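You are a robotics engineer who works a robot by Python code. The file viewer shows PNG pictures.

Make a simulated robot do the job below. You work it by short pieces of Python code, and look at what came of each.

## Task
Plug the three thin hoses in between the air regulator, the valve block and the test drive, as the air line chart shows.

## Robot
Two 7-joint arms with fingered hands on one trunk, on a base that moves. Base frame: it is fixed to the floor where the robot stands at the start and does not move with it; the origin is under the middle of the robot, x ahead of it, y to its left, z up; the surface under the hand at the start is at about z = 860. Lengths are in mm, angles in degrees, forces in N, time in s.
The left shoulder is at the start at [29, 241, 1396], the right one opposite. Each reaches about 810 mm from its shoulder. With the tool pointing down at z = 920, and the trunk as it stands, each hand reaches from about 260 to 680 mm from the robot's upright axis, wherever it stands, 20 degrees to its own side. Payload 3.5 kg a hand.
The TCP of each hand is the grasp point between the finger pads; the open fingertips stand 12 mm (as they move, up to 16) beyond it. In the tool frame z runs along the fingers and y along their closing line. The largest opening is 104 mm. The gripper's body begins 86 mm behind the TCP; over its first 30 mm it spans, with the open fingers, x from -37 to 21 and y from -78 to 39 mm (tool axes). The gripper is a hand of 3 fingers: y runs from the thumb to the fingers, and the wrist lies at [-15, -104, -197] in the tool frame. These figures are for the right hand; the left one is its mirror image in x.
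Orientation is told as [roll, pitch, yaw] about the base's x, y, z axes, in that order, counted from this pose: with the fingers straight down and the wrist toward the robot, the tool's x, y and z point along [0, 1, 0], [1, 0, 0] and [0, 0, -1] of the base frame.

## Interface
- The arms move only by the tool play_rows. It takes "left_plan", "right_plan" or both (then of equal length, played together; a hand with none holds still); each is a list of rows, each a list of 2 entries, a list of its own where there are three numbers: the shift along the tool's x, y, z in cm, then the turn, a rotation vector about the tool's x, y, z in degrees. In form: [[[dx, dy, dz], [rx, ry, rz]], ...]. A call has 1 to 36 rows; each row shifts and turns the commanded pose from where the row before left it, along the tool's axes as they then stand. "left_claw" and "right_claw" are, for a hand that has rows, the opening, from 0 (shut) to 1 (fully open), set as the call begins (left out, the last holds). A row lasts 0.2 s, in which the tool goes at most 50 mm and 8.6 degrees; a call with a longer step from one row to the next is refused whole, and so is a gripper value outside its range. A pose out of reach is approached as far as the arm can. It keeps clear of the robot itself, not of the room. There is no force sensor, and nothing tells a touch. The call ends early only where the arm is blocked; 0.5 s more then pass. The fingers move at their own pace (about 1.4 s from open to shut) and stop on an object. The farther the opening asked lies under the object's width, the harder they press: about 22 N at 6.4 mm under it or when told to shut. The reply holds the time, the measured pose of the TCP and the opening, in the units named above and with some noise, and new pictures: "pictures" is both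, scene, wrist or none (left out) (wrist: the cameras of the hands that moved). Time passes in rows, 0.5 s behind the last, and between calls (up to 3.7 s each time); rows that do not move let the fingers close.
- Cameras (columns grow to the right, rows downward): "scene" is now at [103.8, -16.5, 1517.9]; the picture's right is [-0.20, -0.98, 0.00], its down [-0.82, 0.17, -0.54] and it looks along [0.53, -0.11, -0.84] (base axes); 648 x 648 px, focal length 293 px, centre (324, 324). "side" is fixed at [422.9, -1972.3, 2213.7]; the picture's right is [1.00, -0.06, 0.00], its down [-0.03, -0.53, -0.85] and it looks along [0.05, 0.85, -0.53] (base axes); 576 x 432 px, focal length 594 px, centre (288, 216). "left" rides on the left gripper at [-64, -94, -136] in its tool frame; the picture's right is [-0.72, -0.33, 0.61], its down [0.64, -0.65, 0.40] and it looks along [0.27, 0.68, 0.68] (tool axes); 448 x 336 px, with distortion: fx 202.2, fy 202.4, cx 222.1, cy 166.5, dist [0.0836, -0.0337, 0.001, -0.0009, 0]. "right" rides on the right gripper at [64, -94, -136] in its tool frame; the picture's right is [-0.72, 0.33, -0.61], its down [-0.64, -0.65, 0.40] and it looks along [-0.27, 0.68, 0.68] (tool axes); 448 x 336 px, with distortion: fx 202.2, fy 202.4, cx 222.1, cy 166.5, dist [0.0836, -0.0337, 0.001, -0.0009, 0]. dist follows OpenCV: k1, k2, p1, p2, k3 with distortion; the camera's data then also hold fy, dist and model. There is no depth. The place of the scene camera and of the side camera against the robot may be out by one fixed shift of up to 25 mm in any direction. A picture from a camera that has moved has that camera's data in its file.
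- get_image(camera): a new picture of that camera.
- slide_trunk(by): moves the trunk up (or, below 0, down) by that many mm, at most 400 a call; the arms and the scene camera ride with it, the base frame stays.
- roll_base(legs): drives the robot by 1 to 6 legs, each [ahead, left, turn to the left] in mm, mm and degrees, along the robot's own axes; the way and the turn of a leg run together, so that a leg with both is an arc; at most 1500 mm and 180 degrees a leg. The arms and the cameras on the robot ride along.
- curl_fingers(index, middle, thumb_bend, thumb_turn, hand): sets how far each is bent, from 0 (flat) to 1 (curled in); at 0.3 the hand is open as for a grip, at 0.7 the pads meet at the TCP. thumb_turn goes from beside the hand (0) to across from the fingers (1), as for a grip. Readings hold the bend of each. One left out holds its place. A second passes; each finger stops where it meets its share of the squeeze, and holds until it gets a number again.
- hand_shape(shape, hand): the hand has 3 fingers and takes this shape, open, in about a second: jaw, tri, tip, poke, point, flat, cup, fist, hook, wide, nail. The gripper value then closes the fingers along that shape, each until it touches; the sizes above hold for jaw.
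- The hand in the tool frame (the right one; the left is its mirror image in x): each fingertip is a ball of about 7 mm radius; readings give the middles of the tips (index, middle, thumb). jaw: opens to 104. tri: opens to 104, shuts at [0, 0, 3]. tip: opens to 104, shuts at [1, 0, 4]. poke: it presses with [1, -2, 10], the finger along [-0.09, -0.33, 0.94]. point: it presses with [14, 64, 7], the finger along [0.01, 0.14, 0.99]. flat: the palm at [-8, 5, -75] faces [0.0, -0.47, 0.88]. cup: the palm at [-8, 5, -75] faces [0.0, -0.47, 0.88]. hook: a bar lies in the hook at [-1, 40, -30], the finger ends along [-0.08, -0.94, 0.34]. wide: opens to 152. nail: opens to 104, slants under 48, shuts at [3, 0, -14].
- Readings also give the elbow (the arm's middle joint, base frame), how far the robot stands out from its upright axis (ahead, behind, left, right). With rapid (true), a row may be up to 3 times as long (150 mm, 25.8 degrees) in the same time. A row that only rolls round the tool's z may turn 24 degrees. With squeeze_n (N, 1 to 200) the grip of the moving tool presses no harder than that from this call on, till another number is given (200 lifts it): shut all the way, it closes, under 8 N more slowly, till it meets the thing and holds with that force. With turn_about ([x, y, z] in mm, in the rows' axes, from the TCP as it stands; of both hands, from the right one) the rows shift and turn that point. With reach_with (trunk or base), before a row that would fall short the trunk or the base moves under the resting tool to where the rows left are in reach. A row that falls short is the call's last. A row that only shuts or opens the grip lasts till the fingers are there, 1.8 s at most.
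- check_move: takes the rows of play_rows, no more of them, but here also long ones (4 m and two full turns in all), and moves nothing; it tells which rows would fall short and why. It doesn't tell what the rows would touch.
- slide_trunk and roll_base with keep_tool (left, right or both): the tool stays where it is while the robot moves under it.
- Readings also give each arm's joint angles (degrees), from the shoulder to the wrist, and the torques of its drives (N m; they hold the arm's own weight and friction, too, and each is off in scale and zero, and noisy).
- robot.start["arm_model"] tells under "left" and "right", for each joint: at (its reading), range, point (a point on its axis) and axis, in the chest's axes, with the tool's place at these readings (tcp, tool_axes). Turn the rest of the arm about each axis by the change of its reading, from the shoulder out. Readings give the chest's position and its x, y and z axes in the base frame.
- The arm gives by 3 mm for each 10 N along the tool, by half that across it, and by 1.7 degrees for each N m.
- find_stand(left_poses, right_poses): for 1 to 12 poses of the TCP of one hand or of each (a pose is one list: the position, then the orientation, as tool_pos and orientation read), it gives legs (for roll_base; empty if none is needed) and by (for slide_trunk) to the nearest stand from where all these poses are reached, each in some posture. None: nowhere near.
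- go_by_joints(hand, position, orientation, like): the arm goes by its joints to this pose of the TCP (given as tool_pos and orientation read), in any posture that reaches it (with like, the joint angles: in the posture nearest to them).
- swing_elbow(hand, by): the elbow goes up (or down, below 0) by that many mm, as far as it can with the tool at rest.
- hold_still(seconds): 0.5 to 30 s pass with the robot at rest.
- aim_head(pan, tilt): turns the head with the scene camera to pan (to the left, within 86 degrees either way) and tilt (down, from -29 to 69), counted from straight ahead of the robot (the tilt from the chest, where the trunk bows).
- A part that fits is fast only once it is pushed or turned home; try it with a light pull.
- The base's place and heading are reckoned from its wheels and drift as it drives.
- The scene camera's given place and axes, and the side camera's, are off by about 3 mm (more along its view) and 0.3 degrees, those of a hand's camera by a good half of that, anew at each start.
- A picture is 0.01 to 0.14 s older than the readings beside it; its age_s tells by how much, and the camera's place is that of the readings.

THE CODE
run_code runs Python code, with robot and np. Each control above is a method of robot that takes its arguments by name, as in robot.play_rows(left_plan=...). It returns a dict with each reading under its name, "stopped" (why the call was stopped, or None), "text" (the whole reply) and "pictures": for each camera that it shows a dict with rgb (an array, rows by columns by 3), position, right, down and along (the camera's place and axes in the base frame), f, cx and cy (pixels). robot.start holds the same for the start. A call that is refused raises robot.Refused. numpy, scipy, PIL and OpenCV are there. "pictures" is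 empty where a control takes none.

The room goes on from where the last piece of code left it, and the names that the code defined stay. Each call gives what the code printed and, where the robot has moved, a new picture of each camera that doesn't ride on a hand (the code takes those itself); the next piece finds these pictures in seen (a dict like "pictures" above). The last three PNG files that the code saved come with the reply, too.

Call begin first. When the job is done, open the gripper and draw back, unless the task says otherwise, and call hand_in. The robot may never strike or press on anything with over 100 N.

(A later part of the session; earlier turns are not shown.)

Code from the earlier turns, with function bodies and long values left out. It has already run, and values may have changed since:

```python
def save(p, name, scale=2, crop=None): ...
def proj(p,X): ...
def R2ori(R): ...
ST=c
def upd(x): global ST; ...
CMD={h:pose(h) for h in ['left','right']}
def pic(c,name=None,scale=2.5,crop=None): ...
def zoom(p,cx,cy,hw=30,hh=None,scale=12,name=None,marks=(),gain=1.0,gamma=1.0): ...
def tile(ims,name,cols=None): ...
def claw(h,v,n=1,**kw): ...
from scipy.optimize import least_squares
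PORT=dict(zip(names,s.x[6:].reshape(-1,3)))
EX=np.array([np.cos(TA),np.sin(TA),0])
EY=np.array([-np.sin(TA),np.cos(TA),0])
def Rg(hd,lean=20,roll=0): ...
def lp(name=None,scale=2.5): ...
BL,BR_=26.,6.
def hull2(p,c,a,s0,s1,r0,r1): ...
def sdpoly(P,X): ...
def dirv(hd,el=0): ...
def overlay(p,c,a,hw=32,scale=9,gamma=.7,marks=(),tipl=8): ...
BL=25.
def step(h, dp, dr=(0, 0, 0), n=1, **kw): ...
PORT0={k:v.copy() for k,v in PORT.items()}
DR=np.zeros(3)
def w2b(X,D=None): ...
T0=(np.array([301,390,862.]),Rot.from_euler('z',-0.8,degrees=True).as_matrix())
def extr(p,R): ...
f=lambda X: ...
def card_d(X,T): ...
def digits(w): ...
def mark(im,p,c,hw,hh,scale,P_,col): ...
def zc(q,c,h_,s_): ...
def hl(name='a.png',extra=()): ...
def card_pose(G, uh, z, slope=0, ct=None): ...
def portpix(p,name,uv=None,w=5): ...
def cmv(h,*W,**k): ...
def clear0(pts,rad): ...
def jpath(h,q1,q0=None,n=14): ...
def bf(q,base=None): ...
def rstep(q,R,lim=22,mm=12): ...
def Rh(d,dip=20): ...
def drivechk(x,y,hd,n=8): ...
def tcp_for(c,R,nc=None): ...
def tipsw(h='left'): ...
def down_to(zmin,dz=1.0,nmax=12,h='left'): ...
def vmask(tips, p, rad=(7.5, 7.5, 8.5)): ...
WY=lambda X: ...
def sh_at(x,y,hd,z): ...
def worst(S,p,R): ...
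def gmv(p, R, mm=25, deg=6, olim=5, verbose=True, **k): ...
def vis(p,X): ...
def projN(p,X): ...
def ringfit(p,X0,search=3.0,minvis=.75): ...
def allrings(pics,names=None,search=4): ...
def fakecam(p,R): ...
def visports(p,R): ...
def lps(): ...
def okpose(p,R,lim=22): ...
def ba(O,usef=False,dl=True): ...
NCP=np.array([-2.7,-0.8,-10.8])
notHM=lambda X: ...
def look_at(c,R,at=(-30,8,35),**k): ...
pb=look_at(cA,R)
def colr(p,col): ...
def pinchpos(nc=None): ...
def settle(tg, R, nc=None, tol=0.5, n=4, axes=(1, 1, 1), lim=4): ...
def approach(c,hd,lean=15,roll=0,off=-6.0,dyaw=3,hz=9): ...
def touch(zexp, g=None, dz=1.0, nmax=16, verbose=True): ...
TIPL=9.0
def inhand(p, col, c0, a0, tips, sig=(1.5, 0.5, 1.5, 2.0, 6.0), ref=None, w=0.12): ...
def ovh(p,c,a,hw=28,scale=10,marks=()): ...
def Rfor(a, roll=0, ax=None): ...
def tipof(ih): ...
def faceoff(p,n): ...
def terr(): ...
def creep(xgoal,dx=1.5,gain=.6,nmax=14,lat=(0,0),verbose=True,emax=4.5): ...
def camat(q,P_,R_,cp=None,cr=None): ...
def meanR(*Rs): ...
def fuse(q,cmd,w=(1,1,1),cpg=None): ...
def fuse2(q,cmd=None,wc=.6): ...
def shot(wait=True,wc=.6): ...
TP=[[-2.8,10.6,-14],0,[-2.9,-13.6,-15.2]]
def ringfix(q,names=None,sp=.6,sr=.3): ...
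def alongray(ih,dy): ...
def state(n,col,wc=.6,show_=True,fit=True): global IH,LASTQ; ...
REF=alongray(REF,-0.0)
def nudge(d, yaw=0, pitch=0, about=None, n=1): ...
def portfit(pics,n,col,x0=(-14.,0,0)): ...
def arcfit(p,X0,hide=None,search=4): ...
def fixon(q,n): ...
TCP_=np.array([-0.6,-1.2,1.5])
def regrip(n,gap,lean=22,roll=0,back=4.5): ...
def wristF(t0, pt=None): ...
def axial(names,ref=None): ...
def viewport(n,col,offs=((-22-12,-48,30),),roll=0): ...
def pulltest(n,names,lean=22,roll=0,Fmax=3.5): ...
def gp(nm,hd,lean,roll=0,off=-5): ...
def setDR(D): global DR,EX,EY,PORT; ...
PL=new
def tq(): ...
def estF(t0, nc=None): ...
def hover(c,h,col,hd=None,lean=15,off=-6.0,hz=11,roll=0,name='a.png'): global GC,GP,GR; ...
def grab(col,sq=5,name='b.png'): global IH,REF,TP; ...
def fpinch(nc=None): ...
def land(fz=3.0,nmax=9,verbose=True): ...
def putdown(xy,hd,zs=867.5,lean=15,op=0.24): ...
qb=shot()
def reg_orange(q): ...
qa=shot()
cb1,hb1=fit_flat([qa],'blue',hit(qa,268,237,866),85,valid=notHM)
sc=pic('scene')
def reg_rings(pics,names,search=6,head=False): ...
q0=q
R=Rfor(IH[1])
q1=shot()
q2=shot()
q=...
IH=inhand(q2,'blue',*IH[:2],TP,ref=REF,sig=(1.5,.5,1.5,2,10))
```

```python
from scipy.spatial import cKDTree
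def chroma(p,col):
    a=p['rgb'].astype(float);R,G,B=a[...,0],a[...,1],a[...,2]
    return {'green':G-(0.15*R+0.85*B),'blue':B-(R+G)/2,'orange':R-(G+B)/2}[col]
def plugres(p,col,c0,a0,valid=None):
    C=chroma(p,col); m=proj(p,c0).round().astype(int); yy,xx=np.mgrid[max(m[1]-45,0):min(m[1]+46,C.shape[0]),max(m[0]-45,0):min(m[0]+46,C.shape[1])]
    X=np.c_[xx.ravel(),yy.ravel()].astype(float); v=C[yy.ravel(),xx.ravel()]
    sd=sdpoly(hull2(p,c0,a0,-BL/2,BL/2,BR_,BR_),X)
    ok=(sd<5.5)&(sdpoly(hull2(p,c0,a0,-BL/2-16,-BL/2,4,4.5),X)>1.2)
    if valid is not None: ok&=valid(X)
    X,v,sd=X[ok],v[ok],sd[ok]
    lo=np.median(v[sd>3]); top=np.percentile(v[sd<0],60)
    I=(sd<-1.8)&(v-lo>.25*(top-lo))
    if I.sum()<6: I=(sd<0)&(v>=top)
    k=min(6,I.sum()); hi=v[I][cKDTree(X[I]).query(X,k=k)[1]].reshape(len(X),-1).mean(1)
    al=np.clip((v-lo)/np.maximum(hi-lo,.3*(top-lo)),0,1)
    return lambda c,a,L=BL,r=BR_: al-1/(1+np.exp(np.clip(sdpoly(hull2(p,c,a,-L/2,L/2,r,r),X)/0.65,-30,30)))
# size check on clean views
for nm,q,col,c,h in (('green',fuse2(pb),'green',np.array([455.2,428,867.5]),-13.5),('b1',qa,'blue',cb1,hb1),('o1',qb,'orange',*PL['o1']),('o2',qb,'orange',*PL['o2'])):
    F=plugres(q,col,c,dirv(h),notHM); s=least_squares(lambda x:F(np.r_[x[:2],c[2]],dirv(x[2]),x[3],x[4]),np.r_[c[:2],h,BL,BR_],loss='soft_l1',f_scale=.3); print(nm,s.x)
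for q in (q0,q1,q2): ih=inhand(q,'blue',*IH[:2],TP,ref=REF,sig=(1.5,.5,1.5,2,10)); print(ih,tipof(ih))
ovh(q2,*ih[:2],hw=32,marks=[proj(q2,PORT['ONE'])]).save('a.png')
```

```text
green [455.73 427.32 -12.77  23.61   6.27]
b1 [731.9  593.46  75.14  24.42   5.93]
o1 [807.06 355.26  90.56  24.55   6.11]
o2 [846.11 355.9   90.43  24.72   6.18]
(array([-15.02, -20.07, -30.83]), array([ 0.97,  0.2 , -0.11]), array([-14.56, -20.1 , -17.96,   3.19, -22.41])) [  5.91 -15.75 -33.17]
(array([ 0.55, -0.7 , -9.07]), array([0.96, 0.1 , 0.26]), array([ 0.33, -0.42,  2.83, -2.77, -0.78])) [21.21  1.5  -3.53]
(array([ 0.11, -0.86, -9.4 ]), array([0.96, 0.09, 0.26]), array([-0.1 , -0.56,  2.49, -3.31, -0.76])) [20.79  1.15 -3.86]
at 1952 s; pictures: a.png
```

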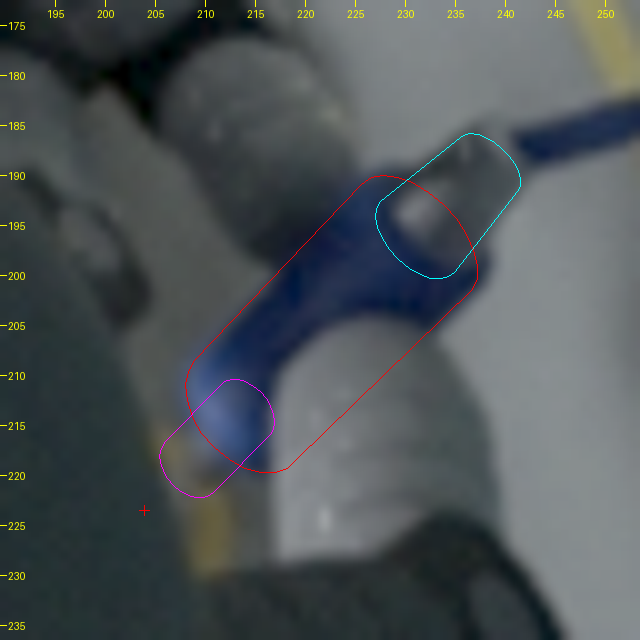

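```python
def state(n,col,names,wc=.6,fit=True):
    global IH,LASTQ
    q,k=ringfix(shot(wc=wc),names) if names else (shot(wc=wc),0); P_,R_=q['tool']
    if fit: IH=inhand(q,col,IH[0],IH[1],TP,ref=REF,sig=(1.5,.5,1.5,2,10))
    e=P_+R_@tipof(IH)-PORT[n]; a=R_@IH[1]; e=np.array([e@EX,e@EY,e[2]]); LASTQ=q; yp=np.degrees([a@EY,a[2]])
    print('tip',e,'yaw/pitch',yp,'ih',IH[2],'cmd-P',CMD['left'][0]-P_,'rings',k,'w',ST['left_gripper_width'],'F',round(wristF(T0),1))
    return e,yp,q
IH=ih; T0=tq()
e,yp,q=state('ONE','blue',['FEED'])
nudge([-6-e[0],-e[1],-e[2]],yaw=-yp[0],pitch=-yp[1]+1.5,n=3); T0=tq()
e,yp,q=state('ONE','blue',['FEED'])
nudge([-1.8-e[0],-e[1],-e[2]],n=2); T0=tq()
e,yp,q=state('ONE','blue',['FEED'])
ovh(q,*IH[:2],hw=32,marks=[proj(q,PORT['ONE'])]).save('a.png')
```

```text
tip [-13.73   2.9    2.08] yaw/pitch [2.23 9.52] ih [-0.21 -0.6   2.37 -3.54 -1.2 ] cmd-P [-0.77 -2.16  0.97] rings 1 w 8.1 F -0.1
tip [-5.94 -0.86 -0.62] yaw/pitch [-1.11 -0.79] ih [-0.85 -1.16  1.97 -2.28  1.37] cmd-P [-1.56 -1.32  0.8 ] rings 1 w 8.1 F 0.5
tip [-1.81 -0.45 -1.91] yaw/pitch [-2.11 -3.36] ih [-0.52 -0.68  2.52 -1.23  3.85] cmd-P [-1.02 -1.72  1.19] rings 1 w 8.1 F -0.3
at 1955 s; pictures: scene, side, a.png
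```

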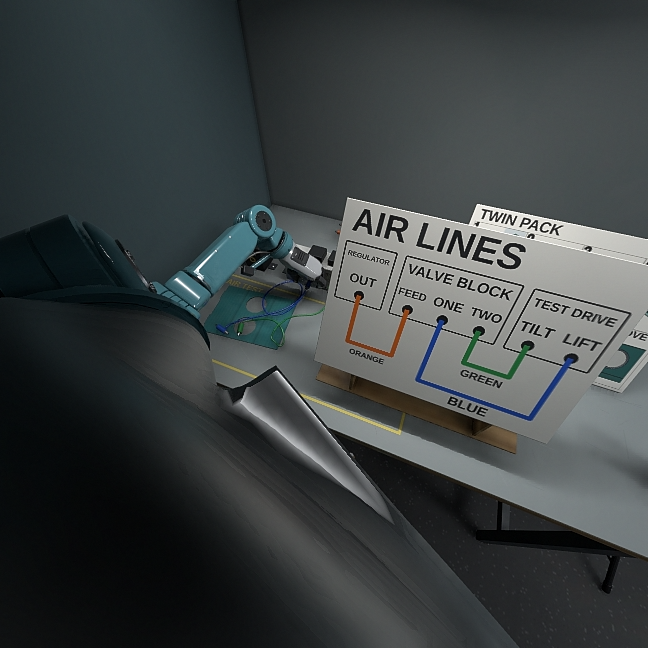

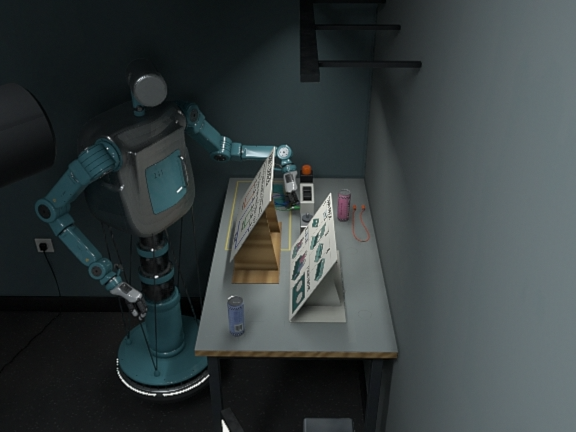

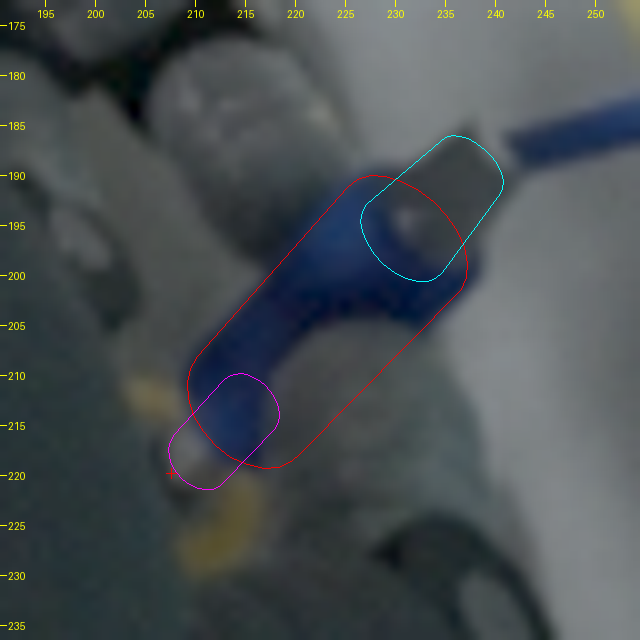

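```python
IH=ih
e,yp,q=state('ONE','blue',['FEED'],fit=False); print(proj(q,PORT['ONE']),arcfit(q,PORT['ONE'],search=2))
nudge([-0.8-e[0],-e[1],-e[2]])
e,yp,q=state('ONE','blue',['FEED'],fit=False); ims=[ovh(q,*IH[:2],hw=24,scale=8,marks=[proj(q,PORT['ONE'])])]; T0=tq()
for i in range(3):
    nudge([1.6,-.5*e[1]*(i==0),-.5*e[2]*(i==0)]); e,yp,q=state('ONE','blue',['FEED'],wc=0,fit=False); ims.append(ovh(q,*IH[:2],hw=24,scale=8,marks=[proj(q,PORT['ONE'])]))
    if wristF(T0)>3: break
tile(ims,'a.png')
```

```text
tip [-1.53  0.22  0.16] yaw/pitch [-0.19  1.31] ih [-0.1  -0.56  2.49 -3.31 -0.76] cmd-P [-0.97 -1.66  1.23] rings 1 w 8.1 F -0.3
[207.63 219.91] (array([2.4, 2.4]), np.float64(0.0))
tip [-1.42  0.16  0.06] yaw/pitch [-0.19  1.31] ih [-0.1  -0.56  2.49 -3.31 -0.76] cmd-P [-0.36 -1.82  1.17] rings 1 w 8.1 F -0.2
tip [0.79 0.16 0.16] yaw/pitch [-0.2   1.36] ih [-0.1  -0.56  2.49 -3.31 -0.76] cmd-P [-0.97 -1.9   1.05] rings 1 w 8.1 F -0.1
tip [ 2.2  -0.78 -0.27] yaw/pitch [-0.19  1.34] ih [-0.1  -0.56  2.49 -3.31 -0.76] cmd-P [-0.78 -0.96  1.48] rings 1 w 8.1 F 0.9
tip [ 2.83 -0.51 -0.15] yaw/pitch [-0.19  1.35] ih [-0.1  -0.56  2.49 -3.31 -0.76] cmd-P [ 0.19 -1.24  1.36] rings 1 w 8.2 F 2.0
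at 1960 s; pictures: scene, side, a.png
```

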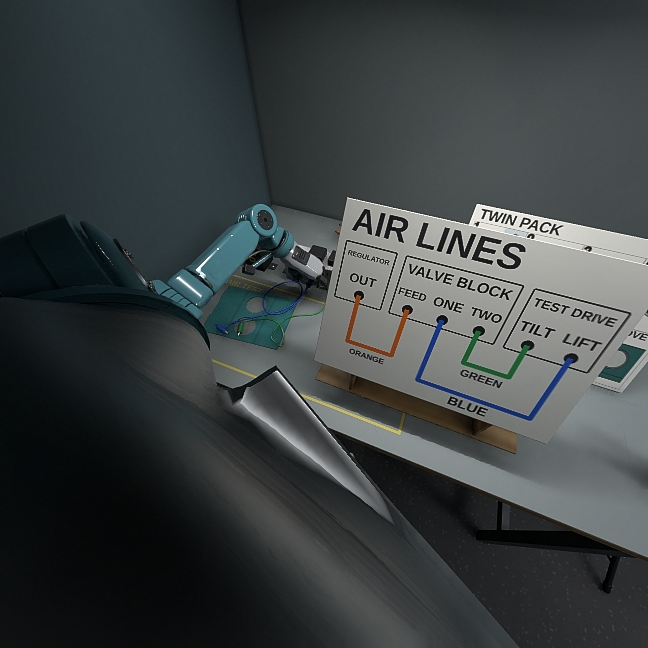

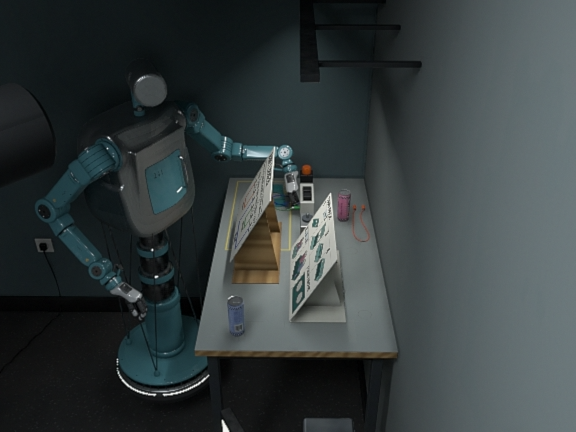

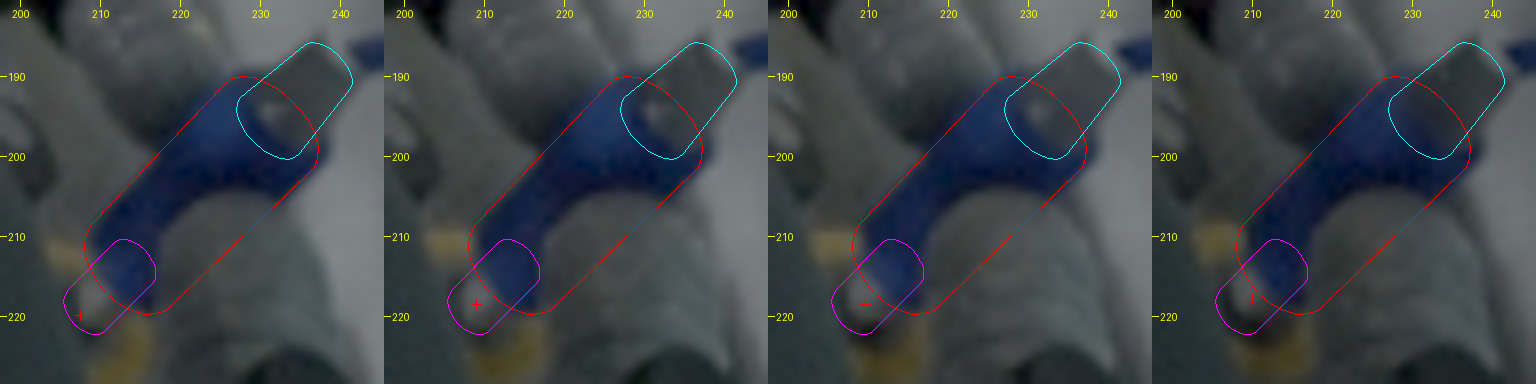

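```python
nudge([1.2,0,0],pitch=6,about=NCP+[0,0,1.5],n=2); e,yp,q=state('ONE','blue',['FEED'],wc=0,fit=False); ims=[zoom(q,220,205,24,scale=8,gamma=.5,marks=[proj(q,PORT['ONE'])])]
for i in range(4):
    nudge([1.4,0,0]); e,yp,q=state('ONE','blue',['FEED'],wc=0,fit=False); ims.append(zoom(q,220,205,24,scale=8,gamma=.5,marks=[proj(q,PORT['ONE'])])); print('   ',ST['left_fingertips'],estF(T0))
    if wristF(T0)>5.5: break
tile(ims,'a.png')
```

```text
tip [ 3.6  -0.4   2.45] yaw/pitch [-0.28  7.  ] ih [-0.1  -0.56  2.49 -3.31 -0.76] cmd-P [ 0.41 -1.4   1.17] rings 1 w 8.4 F 2.1
tip [ 5.1  -1.01  1.58] yaw/pitch [-0.26  6.88] ih [-0.1  -0.56  2.49 -3.31 -0.76] cmd-P [ 0.34 -0.81  2.  ] rings 1 w 8.4 F 4.5
    [[-3.9, 11.2, -14.0], [9.2, -3.0, -56.1], [-4.0, -13.9, -14.6]] [ 4.42  0.84 -0.04]
tip [ 5.88 -0.95  2.68] yaw/pitch [-0.24  6.87] ih [-0.1  -0.56  2.49 -3.31 -0.76] cmd-P [ 0.96 -0.85  0.9 ] rings 1 w 8.4 F 4.5
    [[-3.9, 11.2, -14.0], [9.2, -3.0, -56.1], [-4.0, -13.9, -14.6]] [ 4.42  0.93 -0.02]
tip [ 7.97 -1.21  1.91] yaw/pitch [-0.23  6.87] ih [-0.1  -0.56  2.49 -3.31 -0.76] cmd-P [ 0.27 -0.59  1.67] rings 1 w 8.4 F 4.3
    [[-3.9, 11.2, -14.0], [9.2, -3.0, -56.1], [-3.2, -12.7, -14.6]] [ 4.25  1.02 -0.03]
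tip [ 8.12 -0.88  2.64] yaw/pitch [-0.32  6.83] ih [-0.1  -0.56  2.49 -3.31 -0.76] cmd-P [ 1.53 -0.95  0.93] rings 1 w 8.4 F 5.9
    [[-3.9, 11.2, -14.0], [9.2, -3.0, -56.1], [-3.2, -12.7, -14.6]] [5.49 1.78 0.5 ]
at 1965 s; pictures: scene, side, a.png
```

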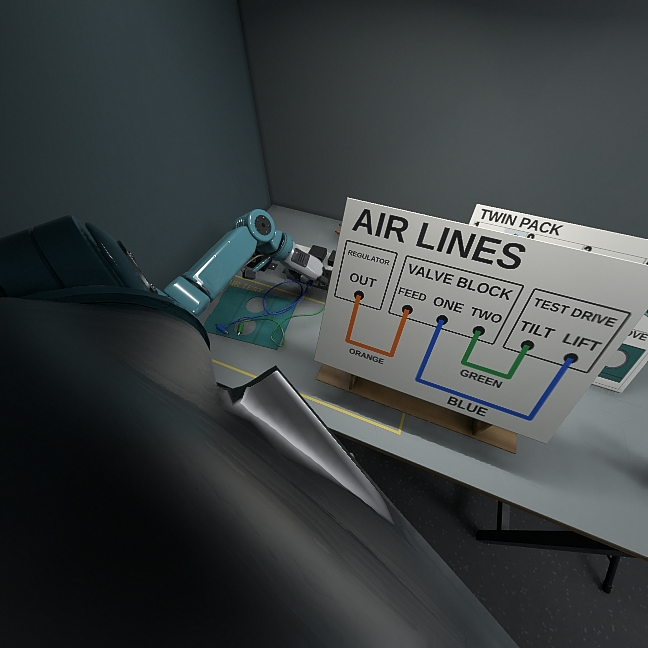

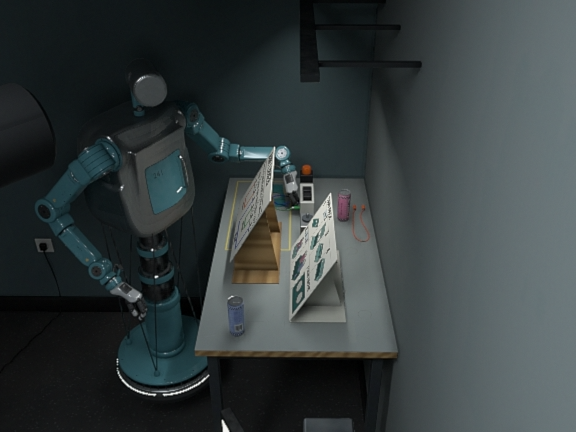

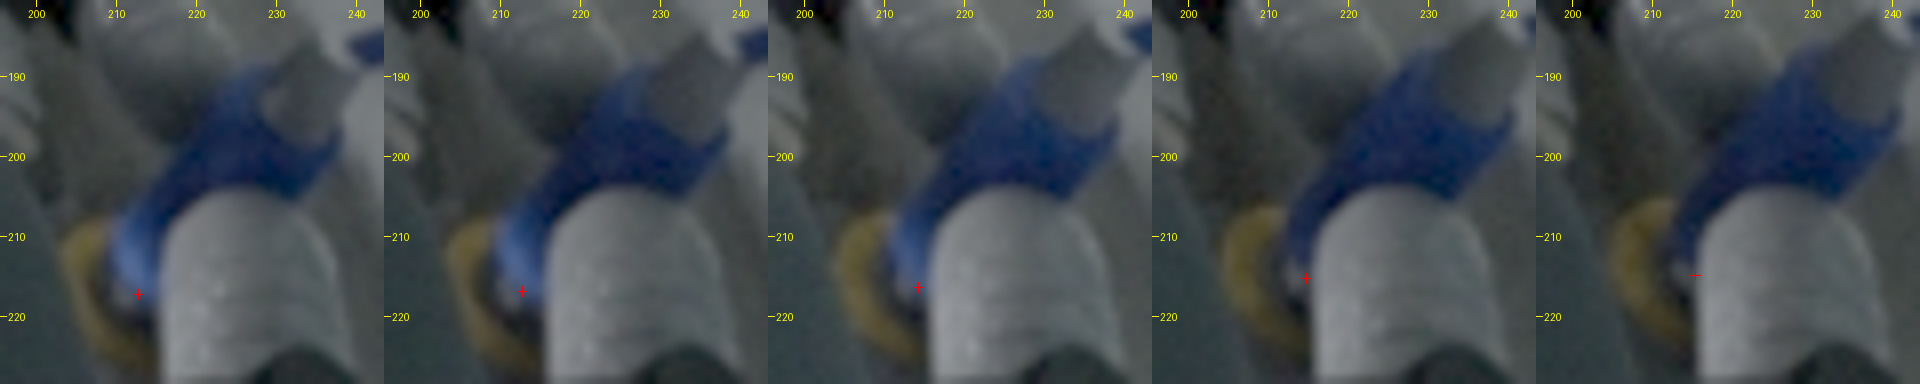

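```python
nudge([-2.5,0,0]); claw('left',0.22); q=shot(); 
step('left',[-8,0,38],n=4)
upd(robot.hand_shape(shape='tip',hand='left')); claw('left',0.26)
V=viewport('ONE','blue',((-27,-30,85),))
zoom(q,220,205,28,scale=9,gamma=.5).save('b.png')
```

```text
arc [ 0.5 -0.2] 0.092 shift [ 0.5  -0.03  0.22]
ONE gap 8.5 yaw/pitch [ -1.49 -11.06]
at 1974 s; pictures: scene, side, a.png, b.png
```

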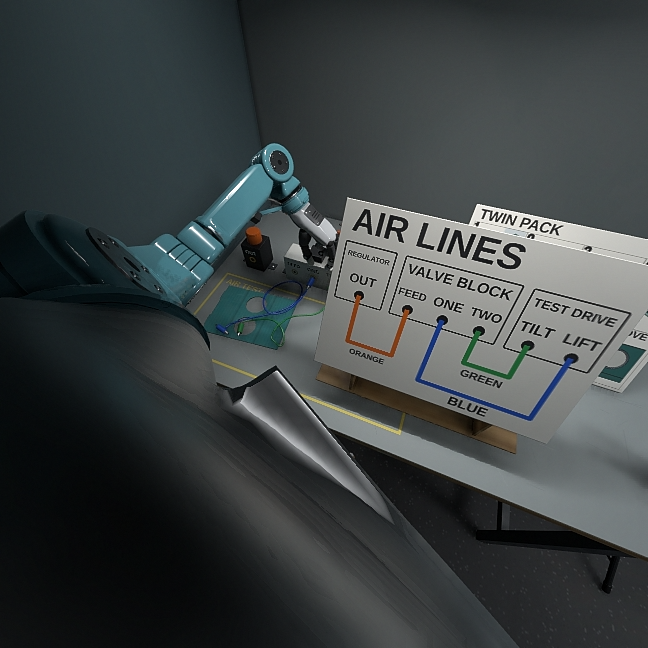

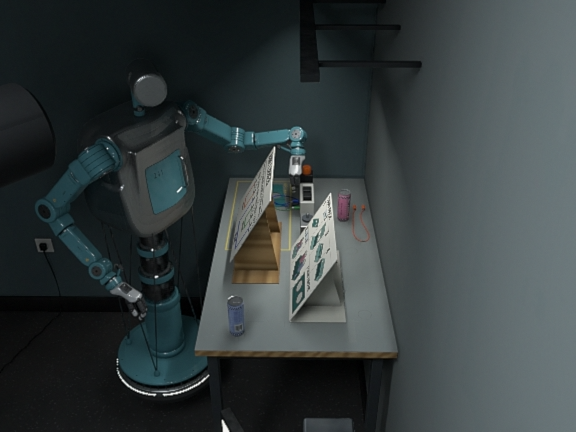

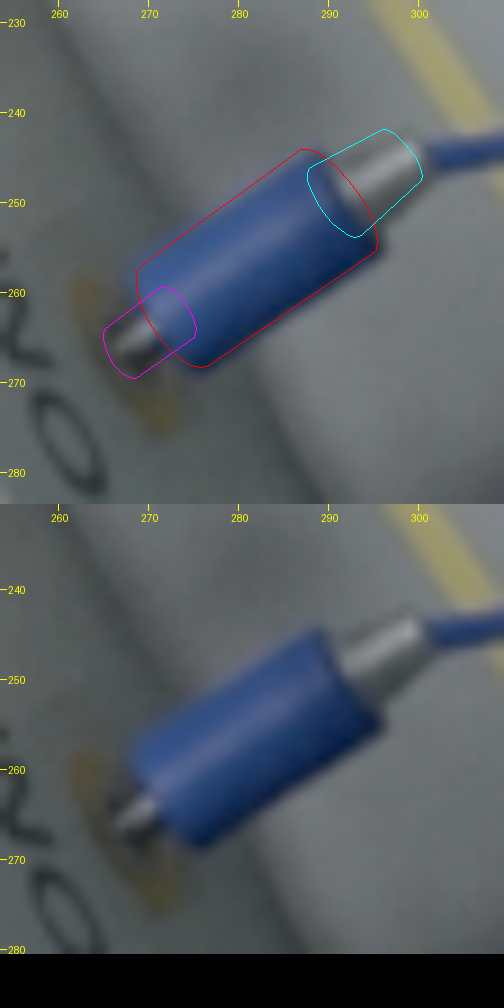

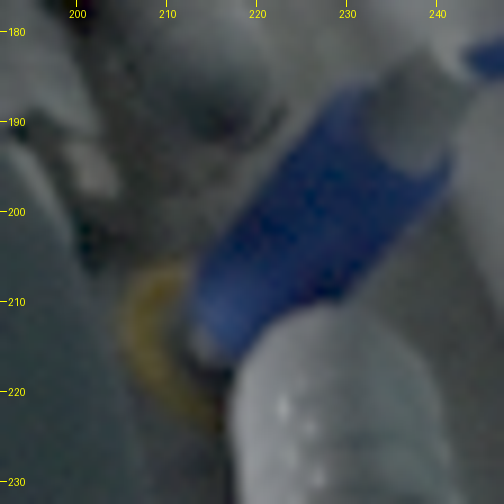

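```python
def gapfit(pics,n,col,g0=5.):
    g=g0
    for it in range(3):
        F=[plugres(p,col,PORT[n]-(g+BL/2)*EX,EX,p.get('valid',notHM)) for p in pics]
        g=least_squares(lambda x:np.concatenate([f(PORT[n]-(x[0]+BL/2)*EX,EX) for f in F]),[g],loss='soft_l1',f_scale=.3).x[0]
    return g
def prehome(n,col,names,gap,lean=22,roll=0):
    g,R=regrip(n,gap,lean,roll)
    q=shot(); q=ringfix(q,names)[0] if names else q; P_,R_=q['tool']; e=g-(P_+R_@TCP_); print('pinch->goal',e)
    overlay(q,PORT[n]-(gap+BL/2)*EX,EX,hw=36,scale=8,gamma=.55,tipl=TIPL,marks=[proj(q,P_+R_@np.array(t)) for t in ST['left_fingertips']]).save('b.png')
    return e
def home(n,names,Fmax=19,nmax=16):
    global T0
    upd(robot.hold_still(seconds=0.5)); T0=tq(); claw('left',0.0,squeeze_n=20); p0=fpinch(TCP_); ims=[]; tot=0
    for i in range(nmax):
        d=2.5 if i<3 else 1.7; step('left',d*EX); tot+=d; F=wristF(T0); q=fuse2(lp()); p1=q['tool'][0]+q['tool'][1]@TCP_
        print(i,'cmd',round(tot,1),'adv',p1-p0,'F',round(F,1),estF(T0,TCP_),'w',ST['left_gripper_width']); ims.append(zoom(q,230,210,24,scale=5,gamma=.5))
        if F>Fmax or ST['left_gripper_width']<1.5: break
    step('left',-0.52*F*EX,n=2); print('eased F',round(wristF(T0),1))
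    claw('left',0.26); q=shot(); ims.append(zoom(q,230,210,24,scale=5,gamma=.5)); tile(ims,'c.png',6)
    step('left',[-8,0,38],n=4)
gap=gapfit(V,'ONE','blue'); print(gap)
gmv(PORT['ONE']+[-30,0,55],Rg(0,22,0),verbose=False)
e=prehome('ONE','blue',['FEED'],gap)
```

```text
6.824480647492398
pinch->goal [-0.2  -1.26  1.67]
at 1978 s; pictures: scene, side, b.png
```

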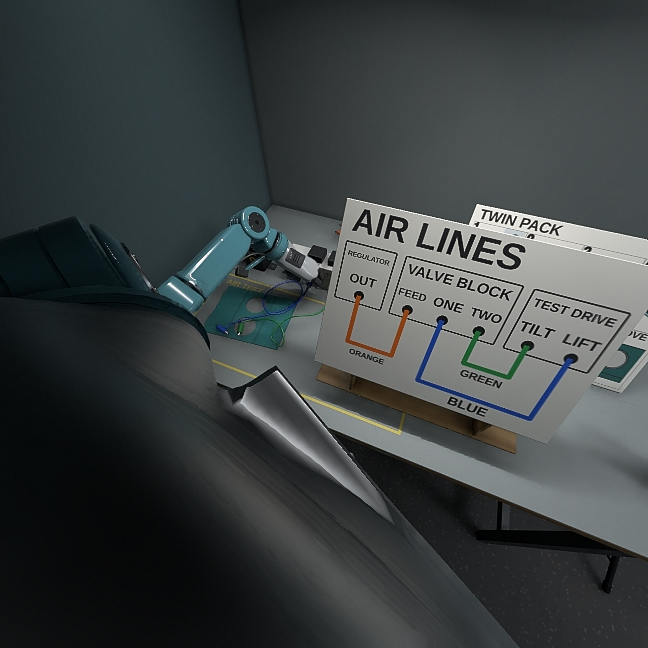

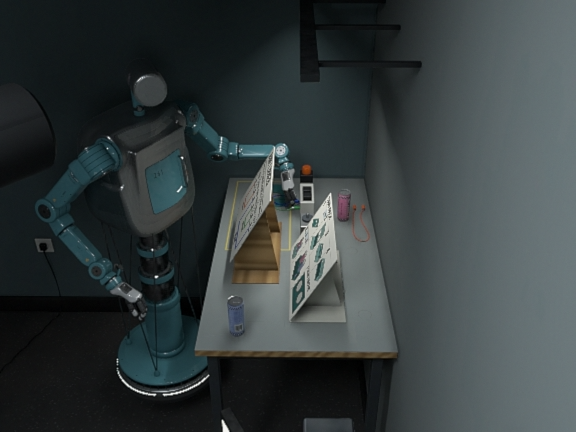

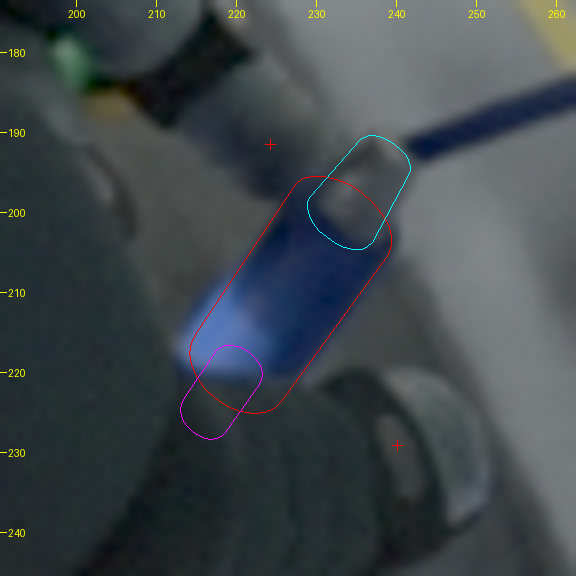

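```python
step('left',[0,-1.1,1.3])
home('ONE',['FEED'])
V=viewport('ONE','blue',((-27,-30,85),)); print('gap',gapfit(V,'ONE','blue',0))
```

```text
0 cmd 2.5 adv [0.72 0.15 0.21] F 2.7 [ 3.21 -1.36 -0.93] w 4.9
1 cmd 5.0 adv [ 2.26 -0.21 -0.02] F 5.7 [ 5.98 -0.54 -0.31] w 5.0
2 cmd 7.5 adv [ 3.96 -0.04 -1.44] F 8.3 [8.15 0.16 0.1 ] w 5.0
3 cmd 9.2 adv [ 5.09 -0.84 -1.18] F 10.2 [10.16  0.08  0.35] w 5.0
4 cmd 10.9 adv [ 5.74 -0.93 -1.04] F 13.1 [13.06  0.1   0.03] w 5.3
5 cmd 12.6 adv [ 6.39 -2.28 -0.81] F 15.7 [15.61  0.07  0.02] w 5.3
6 cmd 14.3 adv [ 6.66 -1.9  -0.83] F 17.9 [17.67  0.34  0.62] w 5.3
7 cmd 16.0 adv [ 7.15 -2.38 -1.55] F 19.2 [19.53 -0.68 -1.33] w 5.3
eased F 4.4
  arc [ 0.4 -0.4] 0.08 shift [0.51 0.15 0.17]
ONE gap 6.27 yaw/pitch [  0.29 -14.82]
gap 4.241454724502194
at 1990 s; pictures: scene, side, c.png, a.png
```

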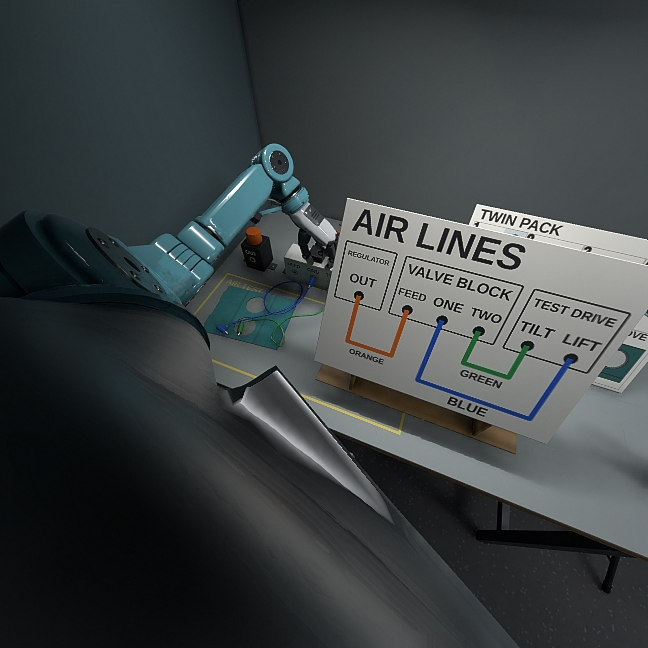

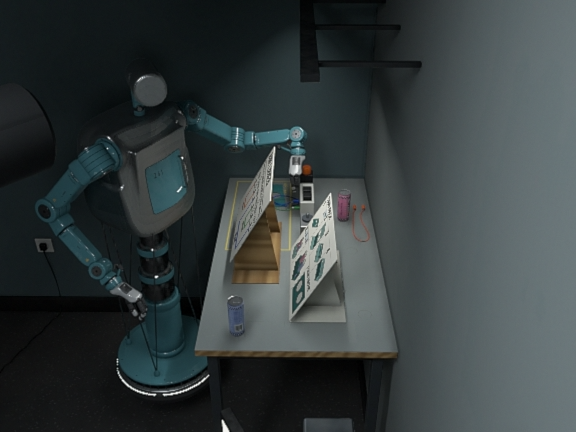

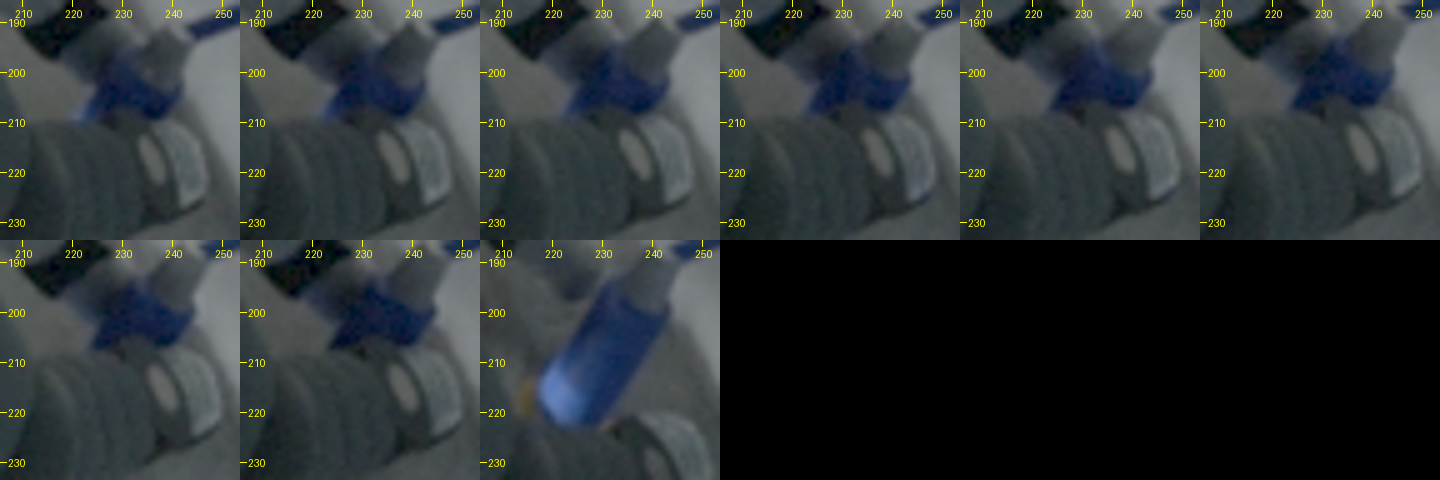

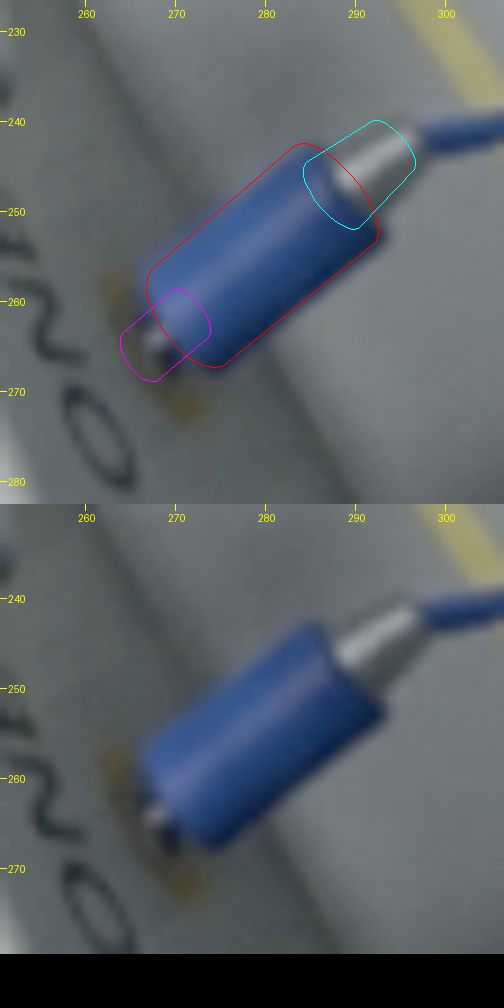

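```python
def home(n,names,Fmax=26,nmax=20,gap=4.):
    global T0
    upd(robot.hold_still(seconds=0.5)); T0=tq(); claw('left',0.0,squeeze_n=22); p0=fpinch(TCP_); ims=[]; tot=0; lat=np.zeros(3); Fs=[]
    for i in range(nmax):
        d=2.5 if i<3 else 1.5; step('left',d*EX+lat); tot+=d
        if i>=3: upd(robot.hold_still(seconds=0.5))
        F=wristF(T0); q=fuse2(lp()); p1=q['tool'][0]+q['tool'][1]@TCP_; e=p1-p0; Fs.append(F)
        lat=-np.clip(.45*(e-(e@EX)*EX),-.6,.6)
        print(i,'cmd',round(tot,1),'adv',e,'F',round(F,1),estF(T0,TCP_),'w',ST['left_gripper_width']); ims.append(zoom(q,230,210,24,scale=5,gamma=.5))
        if F>Fmax or ST['left_gripper_width']<1.5 or (e@EX>gap+5.5 and F>17 and len(Fs)>2 and F>Fs[-2]+1): break
    step('left',-0.52*F*EX,n=2); print('eased F',round(wristF(T0),1),estF(T0,TCP_))
    claw('left',0.26); q=shot(); ims.append(zoom(q,230,210,24,scale=5,gamma=.5)); tile(ims,'c.png',6)
    step('left',[-8,0,38],n=4)
gmv(PORT['ONE']+[-30,0,55],Rg(0,22,0),verbose=False)
e=prehome('ONE','blue',['FEED'],4.0)
step('left',[0,.8*e[1],.8*e[2]])
home('ONE',['FEED'])
V=viewport('ONE','blue',((-27,-30,85),)); print('gap',gapfit(V,'ONE','blue',0))
```

```text
pinch->goal [-1.25 -1.06  0.73]
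0 cmd 2.5 adv [ 0.42  0.12 -0.14] F -0.8 [-0.1  -3.43 -0.71] w 10.5
1 cmd 5.0 adv [ 0.34 -0.9  -1.45] F 5.3 [ 5.54 -1.67  0.11] w 9.7
2 cmd 7.5 adv [ 1.89 -0.68  0.24] F 9.9 [ 9.63 -0.12  1.27] w 9.8
3 cmd 9.0 adv [ 2.1  -1.48 -1.5 ] F 12.9 [12.41 -0.31  1.47] w 9.7
4 cmd 10.5 adv [ 2.19 -1.33 -1.53] F 15.0 [14.32  1.2   1.36] w 9.7
5 cmd 12.0 adv [ 2.69 -1.59 -0.17] F 18.0 [16.97  2.09  2.06] w 9.7
6 cmd 13.5 adv [ 5.66 -0.36 -0.78] F 12.9 [12.18  0.29  2.44] w 9.4
7 cmd 15.0 adv [ 5.34 -0.32 -0.64] F 14.7 [13.55  0.74  4.36] w 9.4
8 cmd 16.5 adv [ 6.83  1.   -0.47] F 17.2 [16.11  0.35  4.26] w 9.4
9 cmd 18.0 adv [ 8.62 -0.16 -0.93] F 18.2 [17.2  -0.69  3.99] w 9.8
10 cmd 19.5 adv [ 9.36 -0.33 -1.06] F 19.1 [18.2  -0.91  3.89] w 9.8
11 cmd 21.0 adv [ 9.86  0.23 -1.11] F 20.5 [19.55 -0.59  3.57] w 9.9
eased F 5.4 [ 3.83 -0.06  6.46]
  arc [-0.6 -0. ] 0.036 shift [-0.48  0.23 -0.27]
ONE gap 3.19 yaw/pitch [ -1.31 -25.63]
gap 0.04350441561566451
at 2014 s; pictures: scene, side, b.png, c.png, a.png
```

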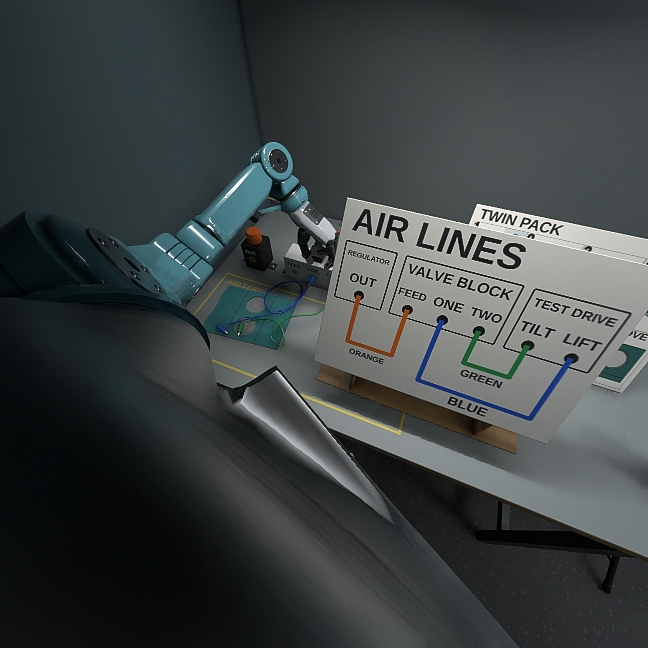

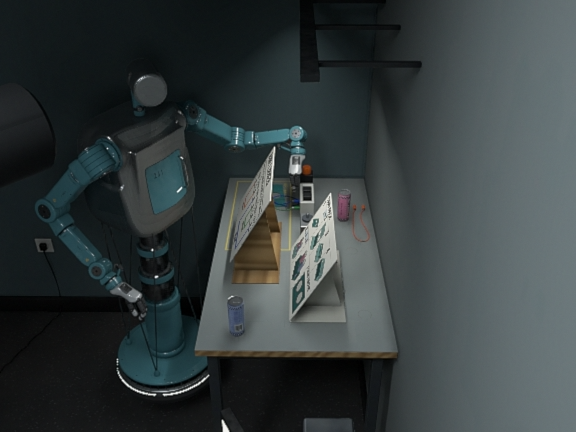

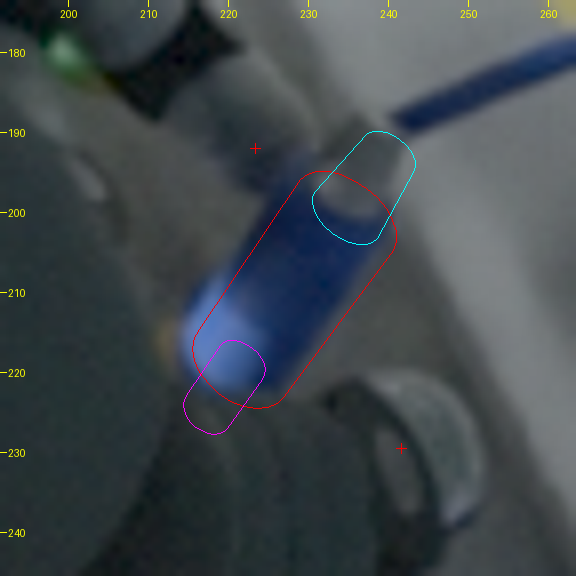

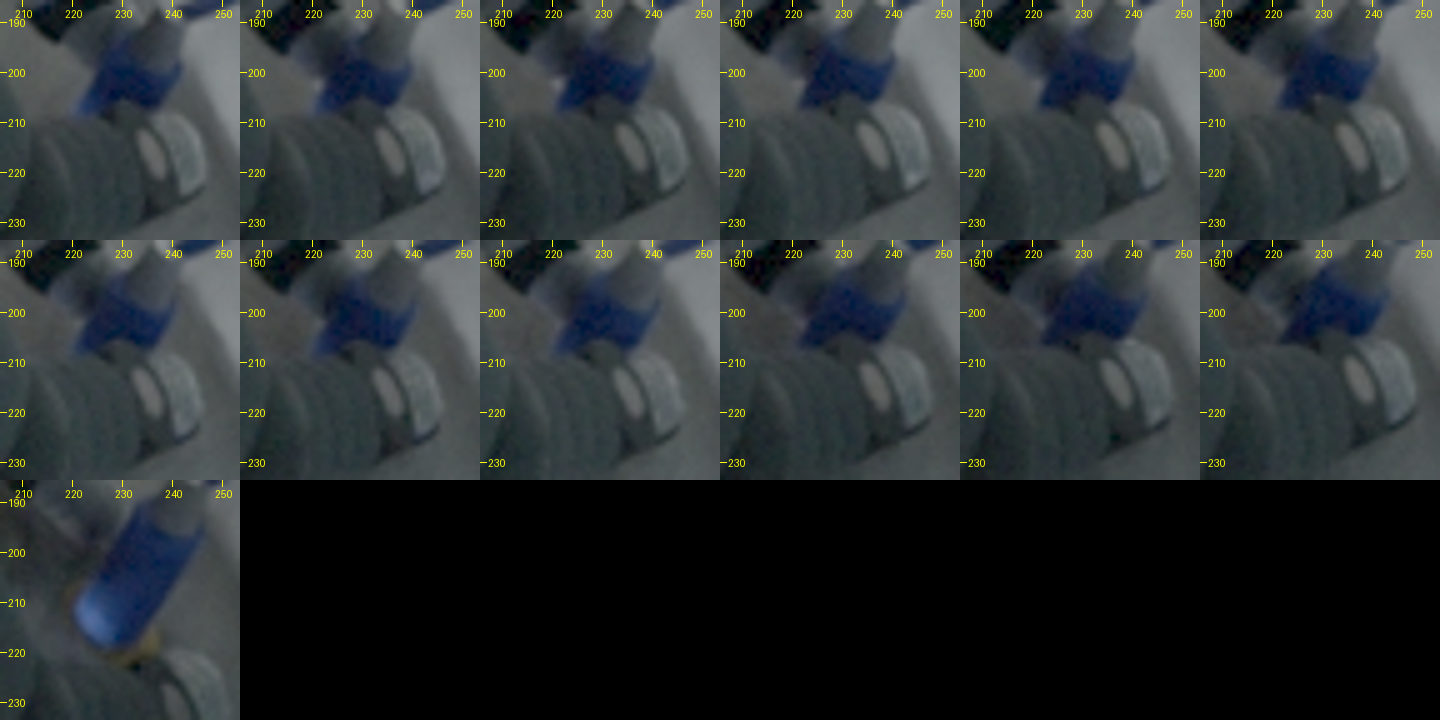

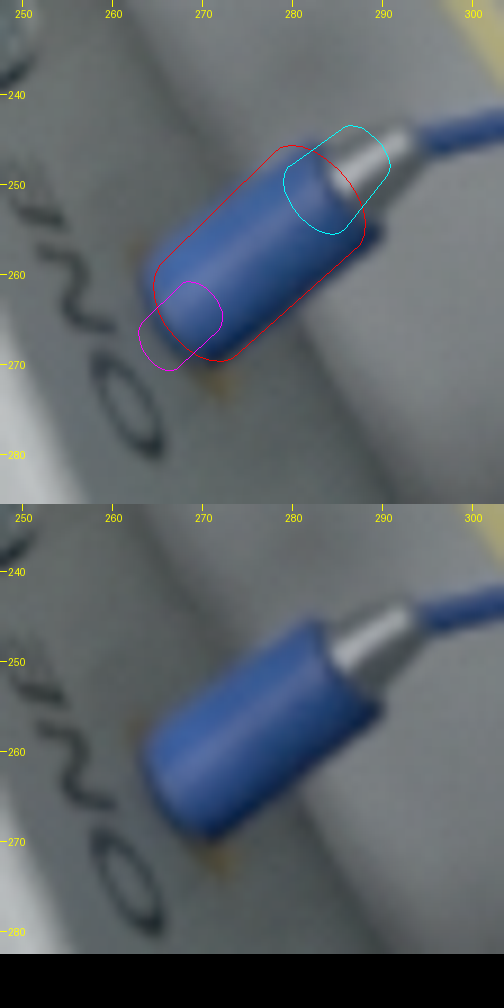

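```python
def pulltest(n,names,lean=22,roll=0,Fmax=3.5):
    g,R=regrip(n,0.,lean,roll,back=5.5); q=shot(); q=ringfix(q,names)[0] if names else q; e=g-(q['tool'][0]+q['tool'][1]@TCP_); step('left',[0,.7*e[1],.7*e[2]])
    upd(robot.hold_still(seconds=0.5)); t0=tq(); claw('left',0.0,squeeze_n=10); p0=fpinch(TCP_); print('  closed F',round(wristF(t0),1))
    for i in range(5):
        step('left',-1.2*EX); F=wristF(t0); print('  pull',round((fpinch(TCP_)-p0)@EX,1),'F',round(F,1),ST['left_gripper_width'])
        if F<-Fmax: break
    step('left',1.2*(i+1)*EX); claw('left',0.26); step('left',[-8,0,38],n=4)
gmv(PORT['ONE']+[-30,0,55],Rg(0,22,0),verbose=False)
pulltest('ONE',['FEED'])
V=viewport('ONE','blue',((-27,-30,85),)); print('gap',gapfit(V,'ONE','blue',0))
upd(robot.hand_shape(shape='nail',hand='left')); claw('left',0.22,squeeze_n=5)
gmv((450,440,990),Rg(30,0)); gmv((385,500,935),Rg(65,5)); qa=shot(); save(qa,'b.png',2.5)
```

```text
closed F -0.6
  pull -0.4 F -1.5 8.1
  pull -2.0 F -3.6 8.1
  arc [0.3 0.9] 0.025 shift [-0.19 -0.79  0.15]
ONE gap 2.19 yaw/pitch [ -1.88 -20.33]
gap -0.035806623682208945
at [451.6, 441.0, 989.3] [0.3, -0.2, -60.0] q [-18.8, 39.8, 47.9, 98.7, 77.0, -88.1, -57.9] elb [140.5, 504.6, 1123.3] arm {} hand path {} t 2032.0
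at [382.5, 502.0, 936.0] [5.1, -0.1, -25.1] q [-29.0, 16.4, 59.7, 112.1, 57.5, -73.4, -43.2] elb [27.8, 450.6, 1084.4] arm {} hand path {} t 2034.2
at 2035 s; pictures: scene, side, a.png, b.png
```

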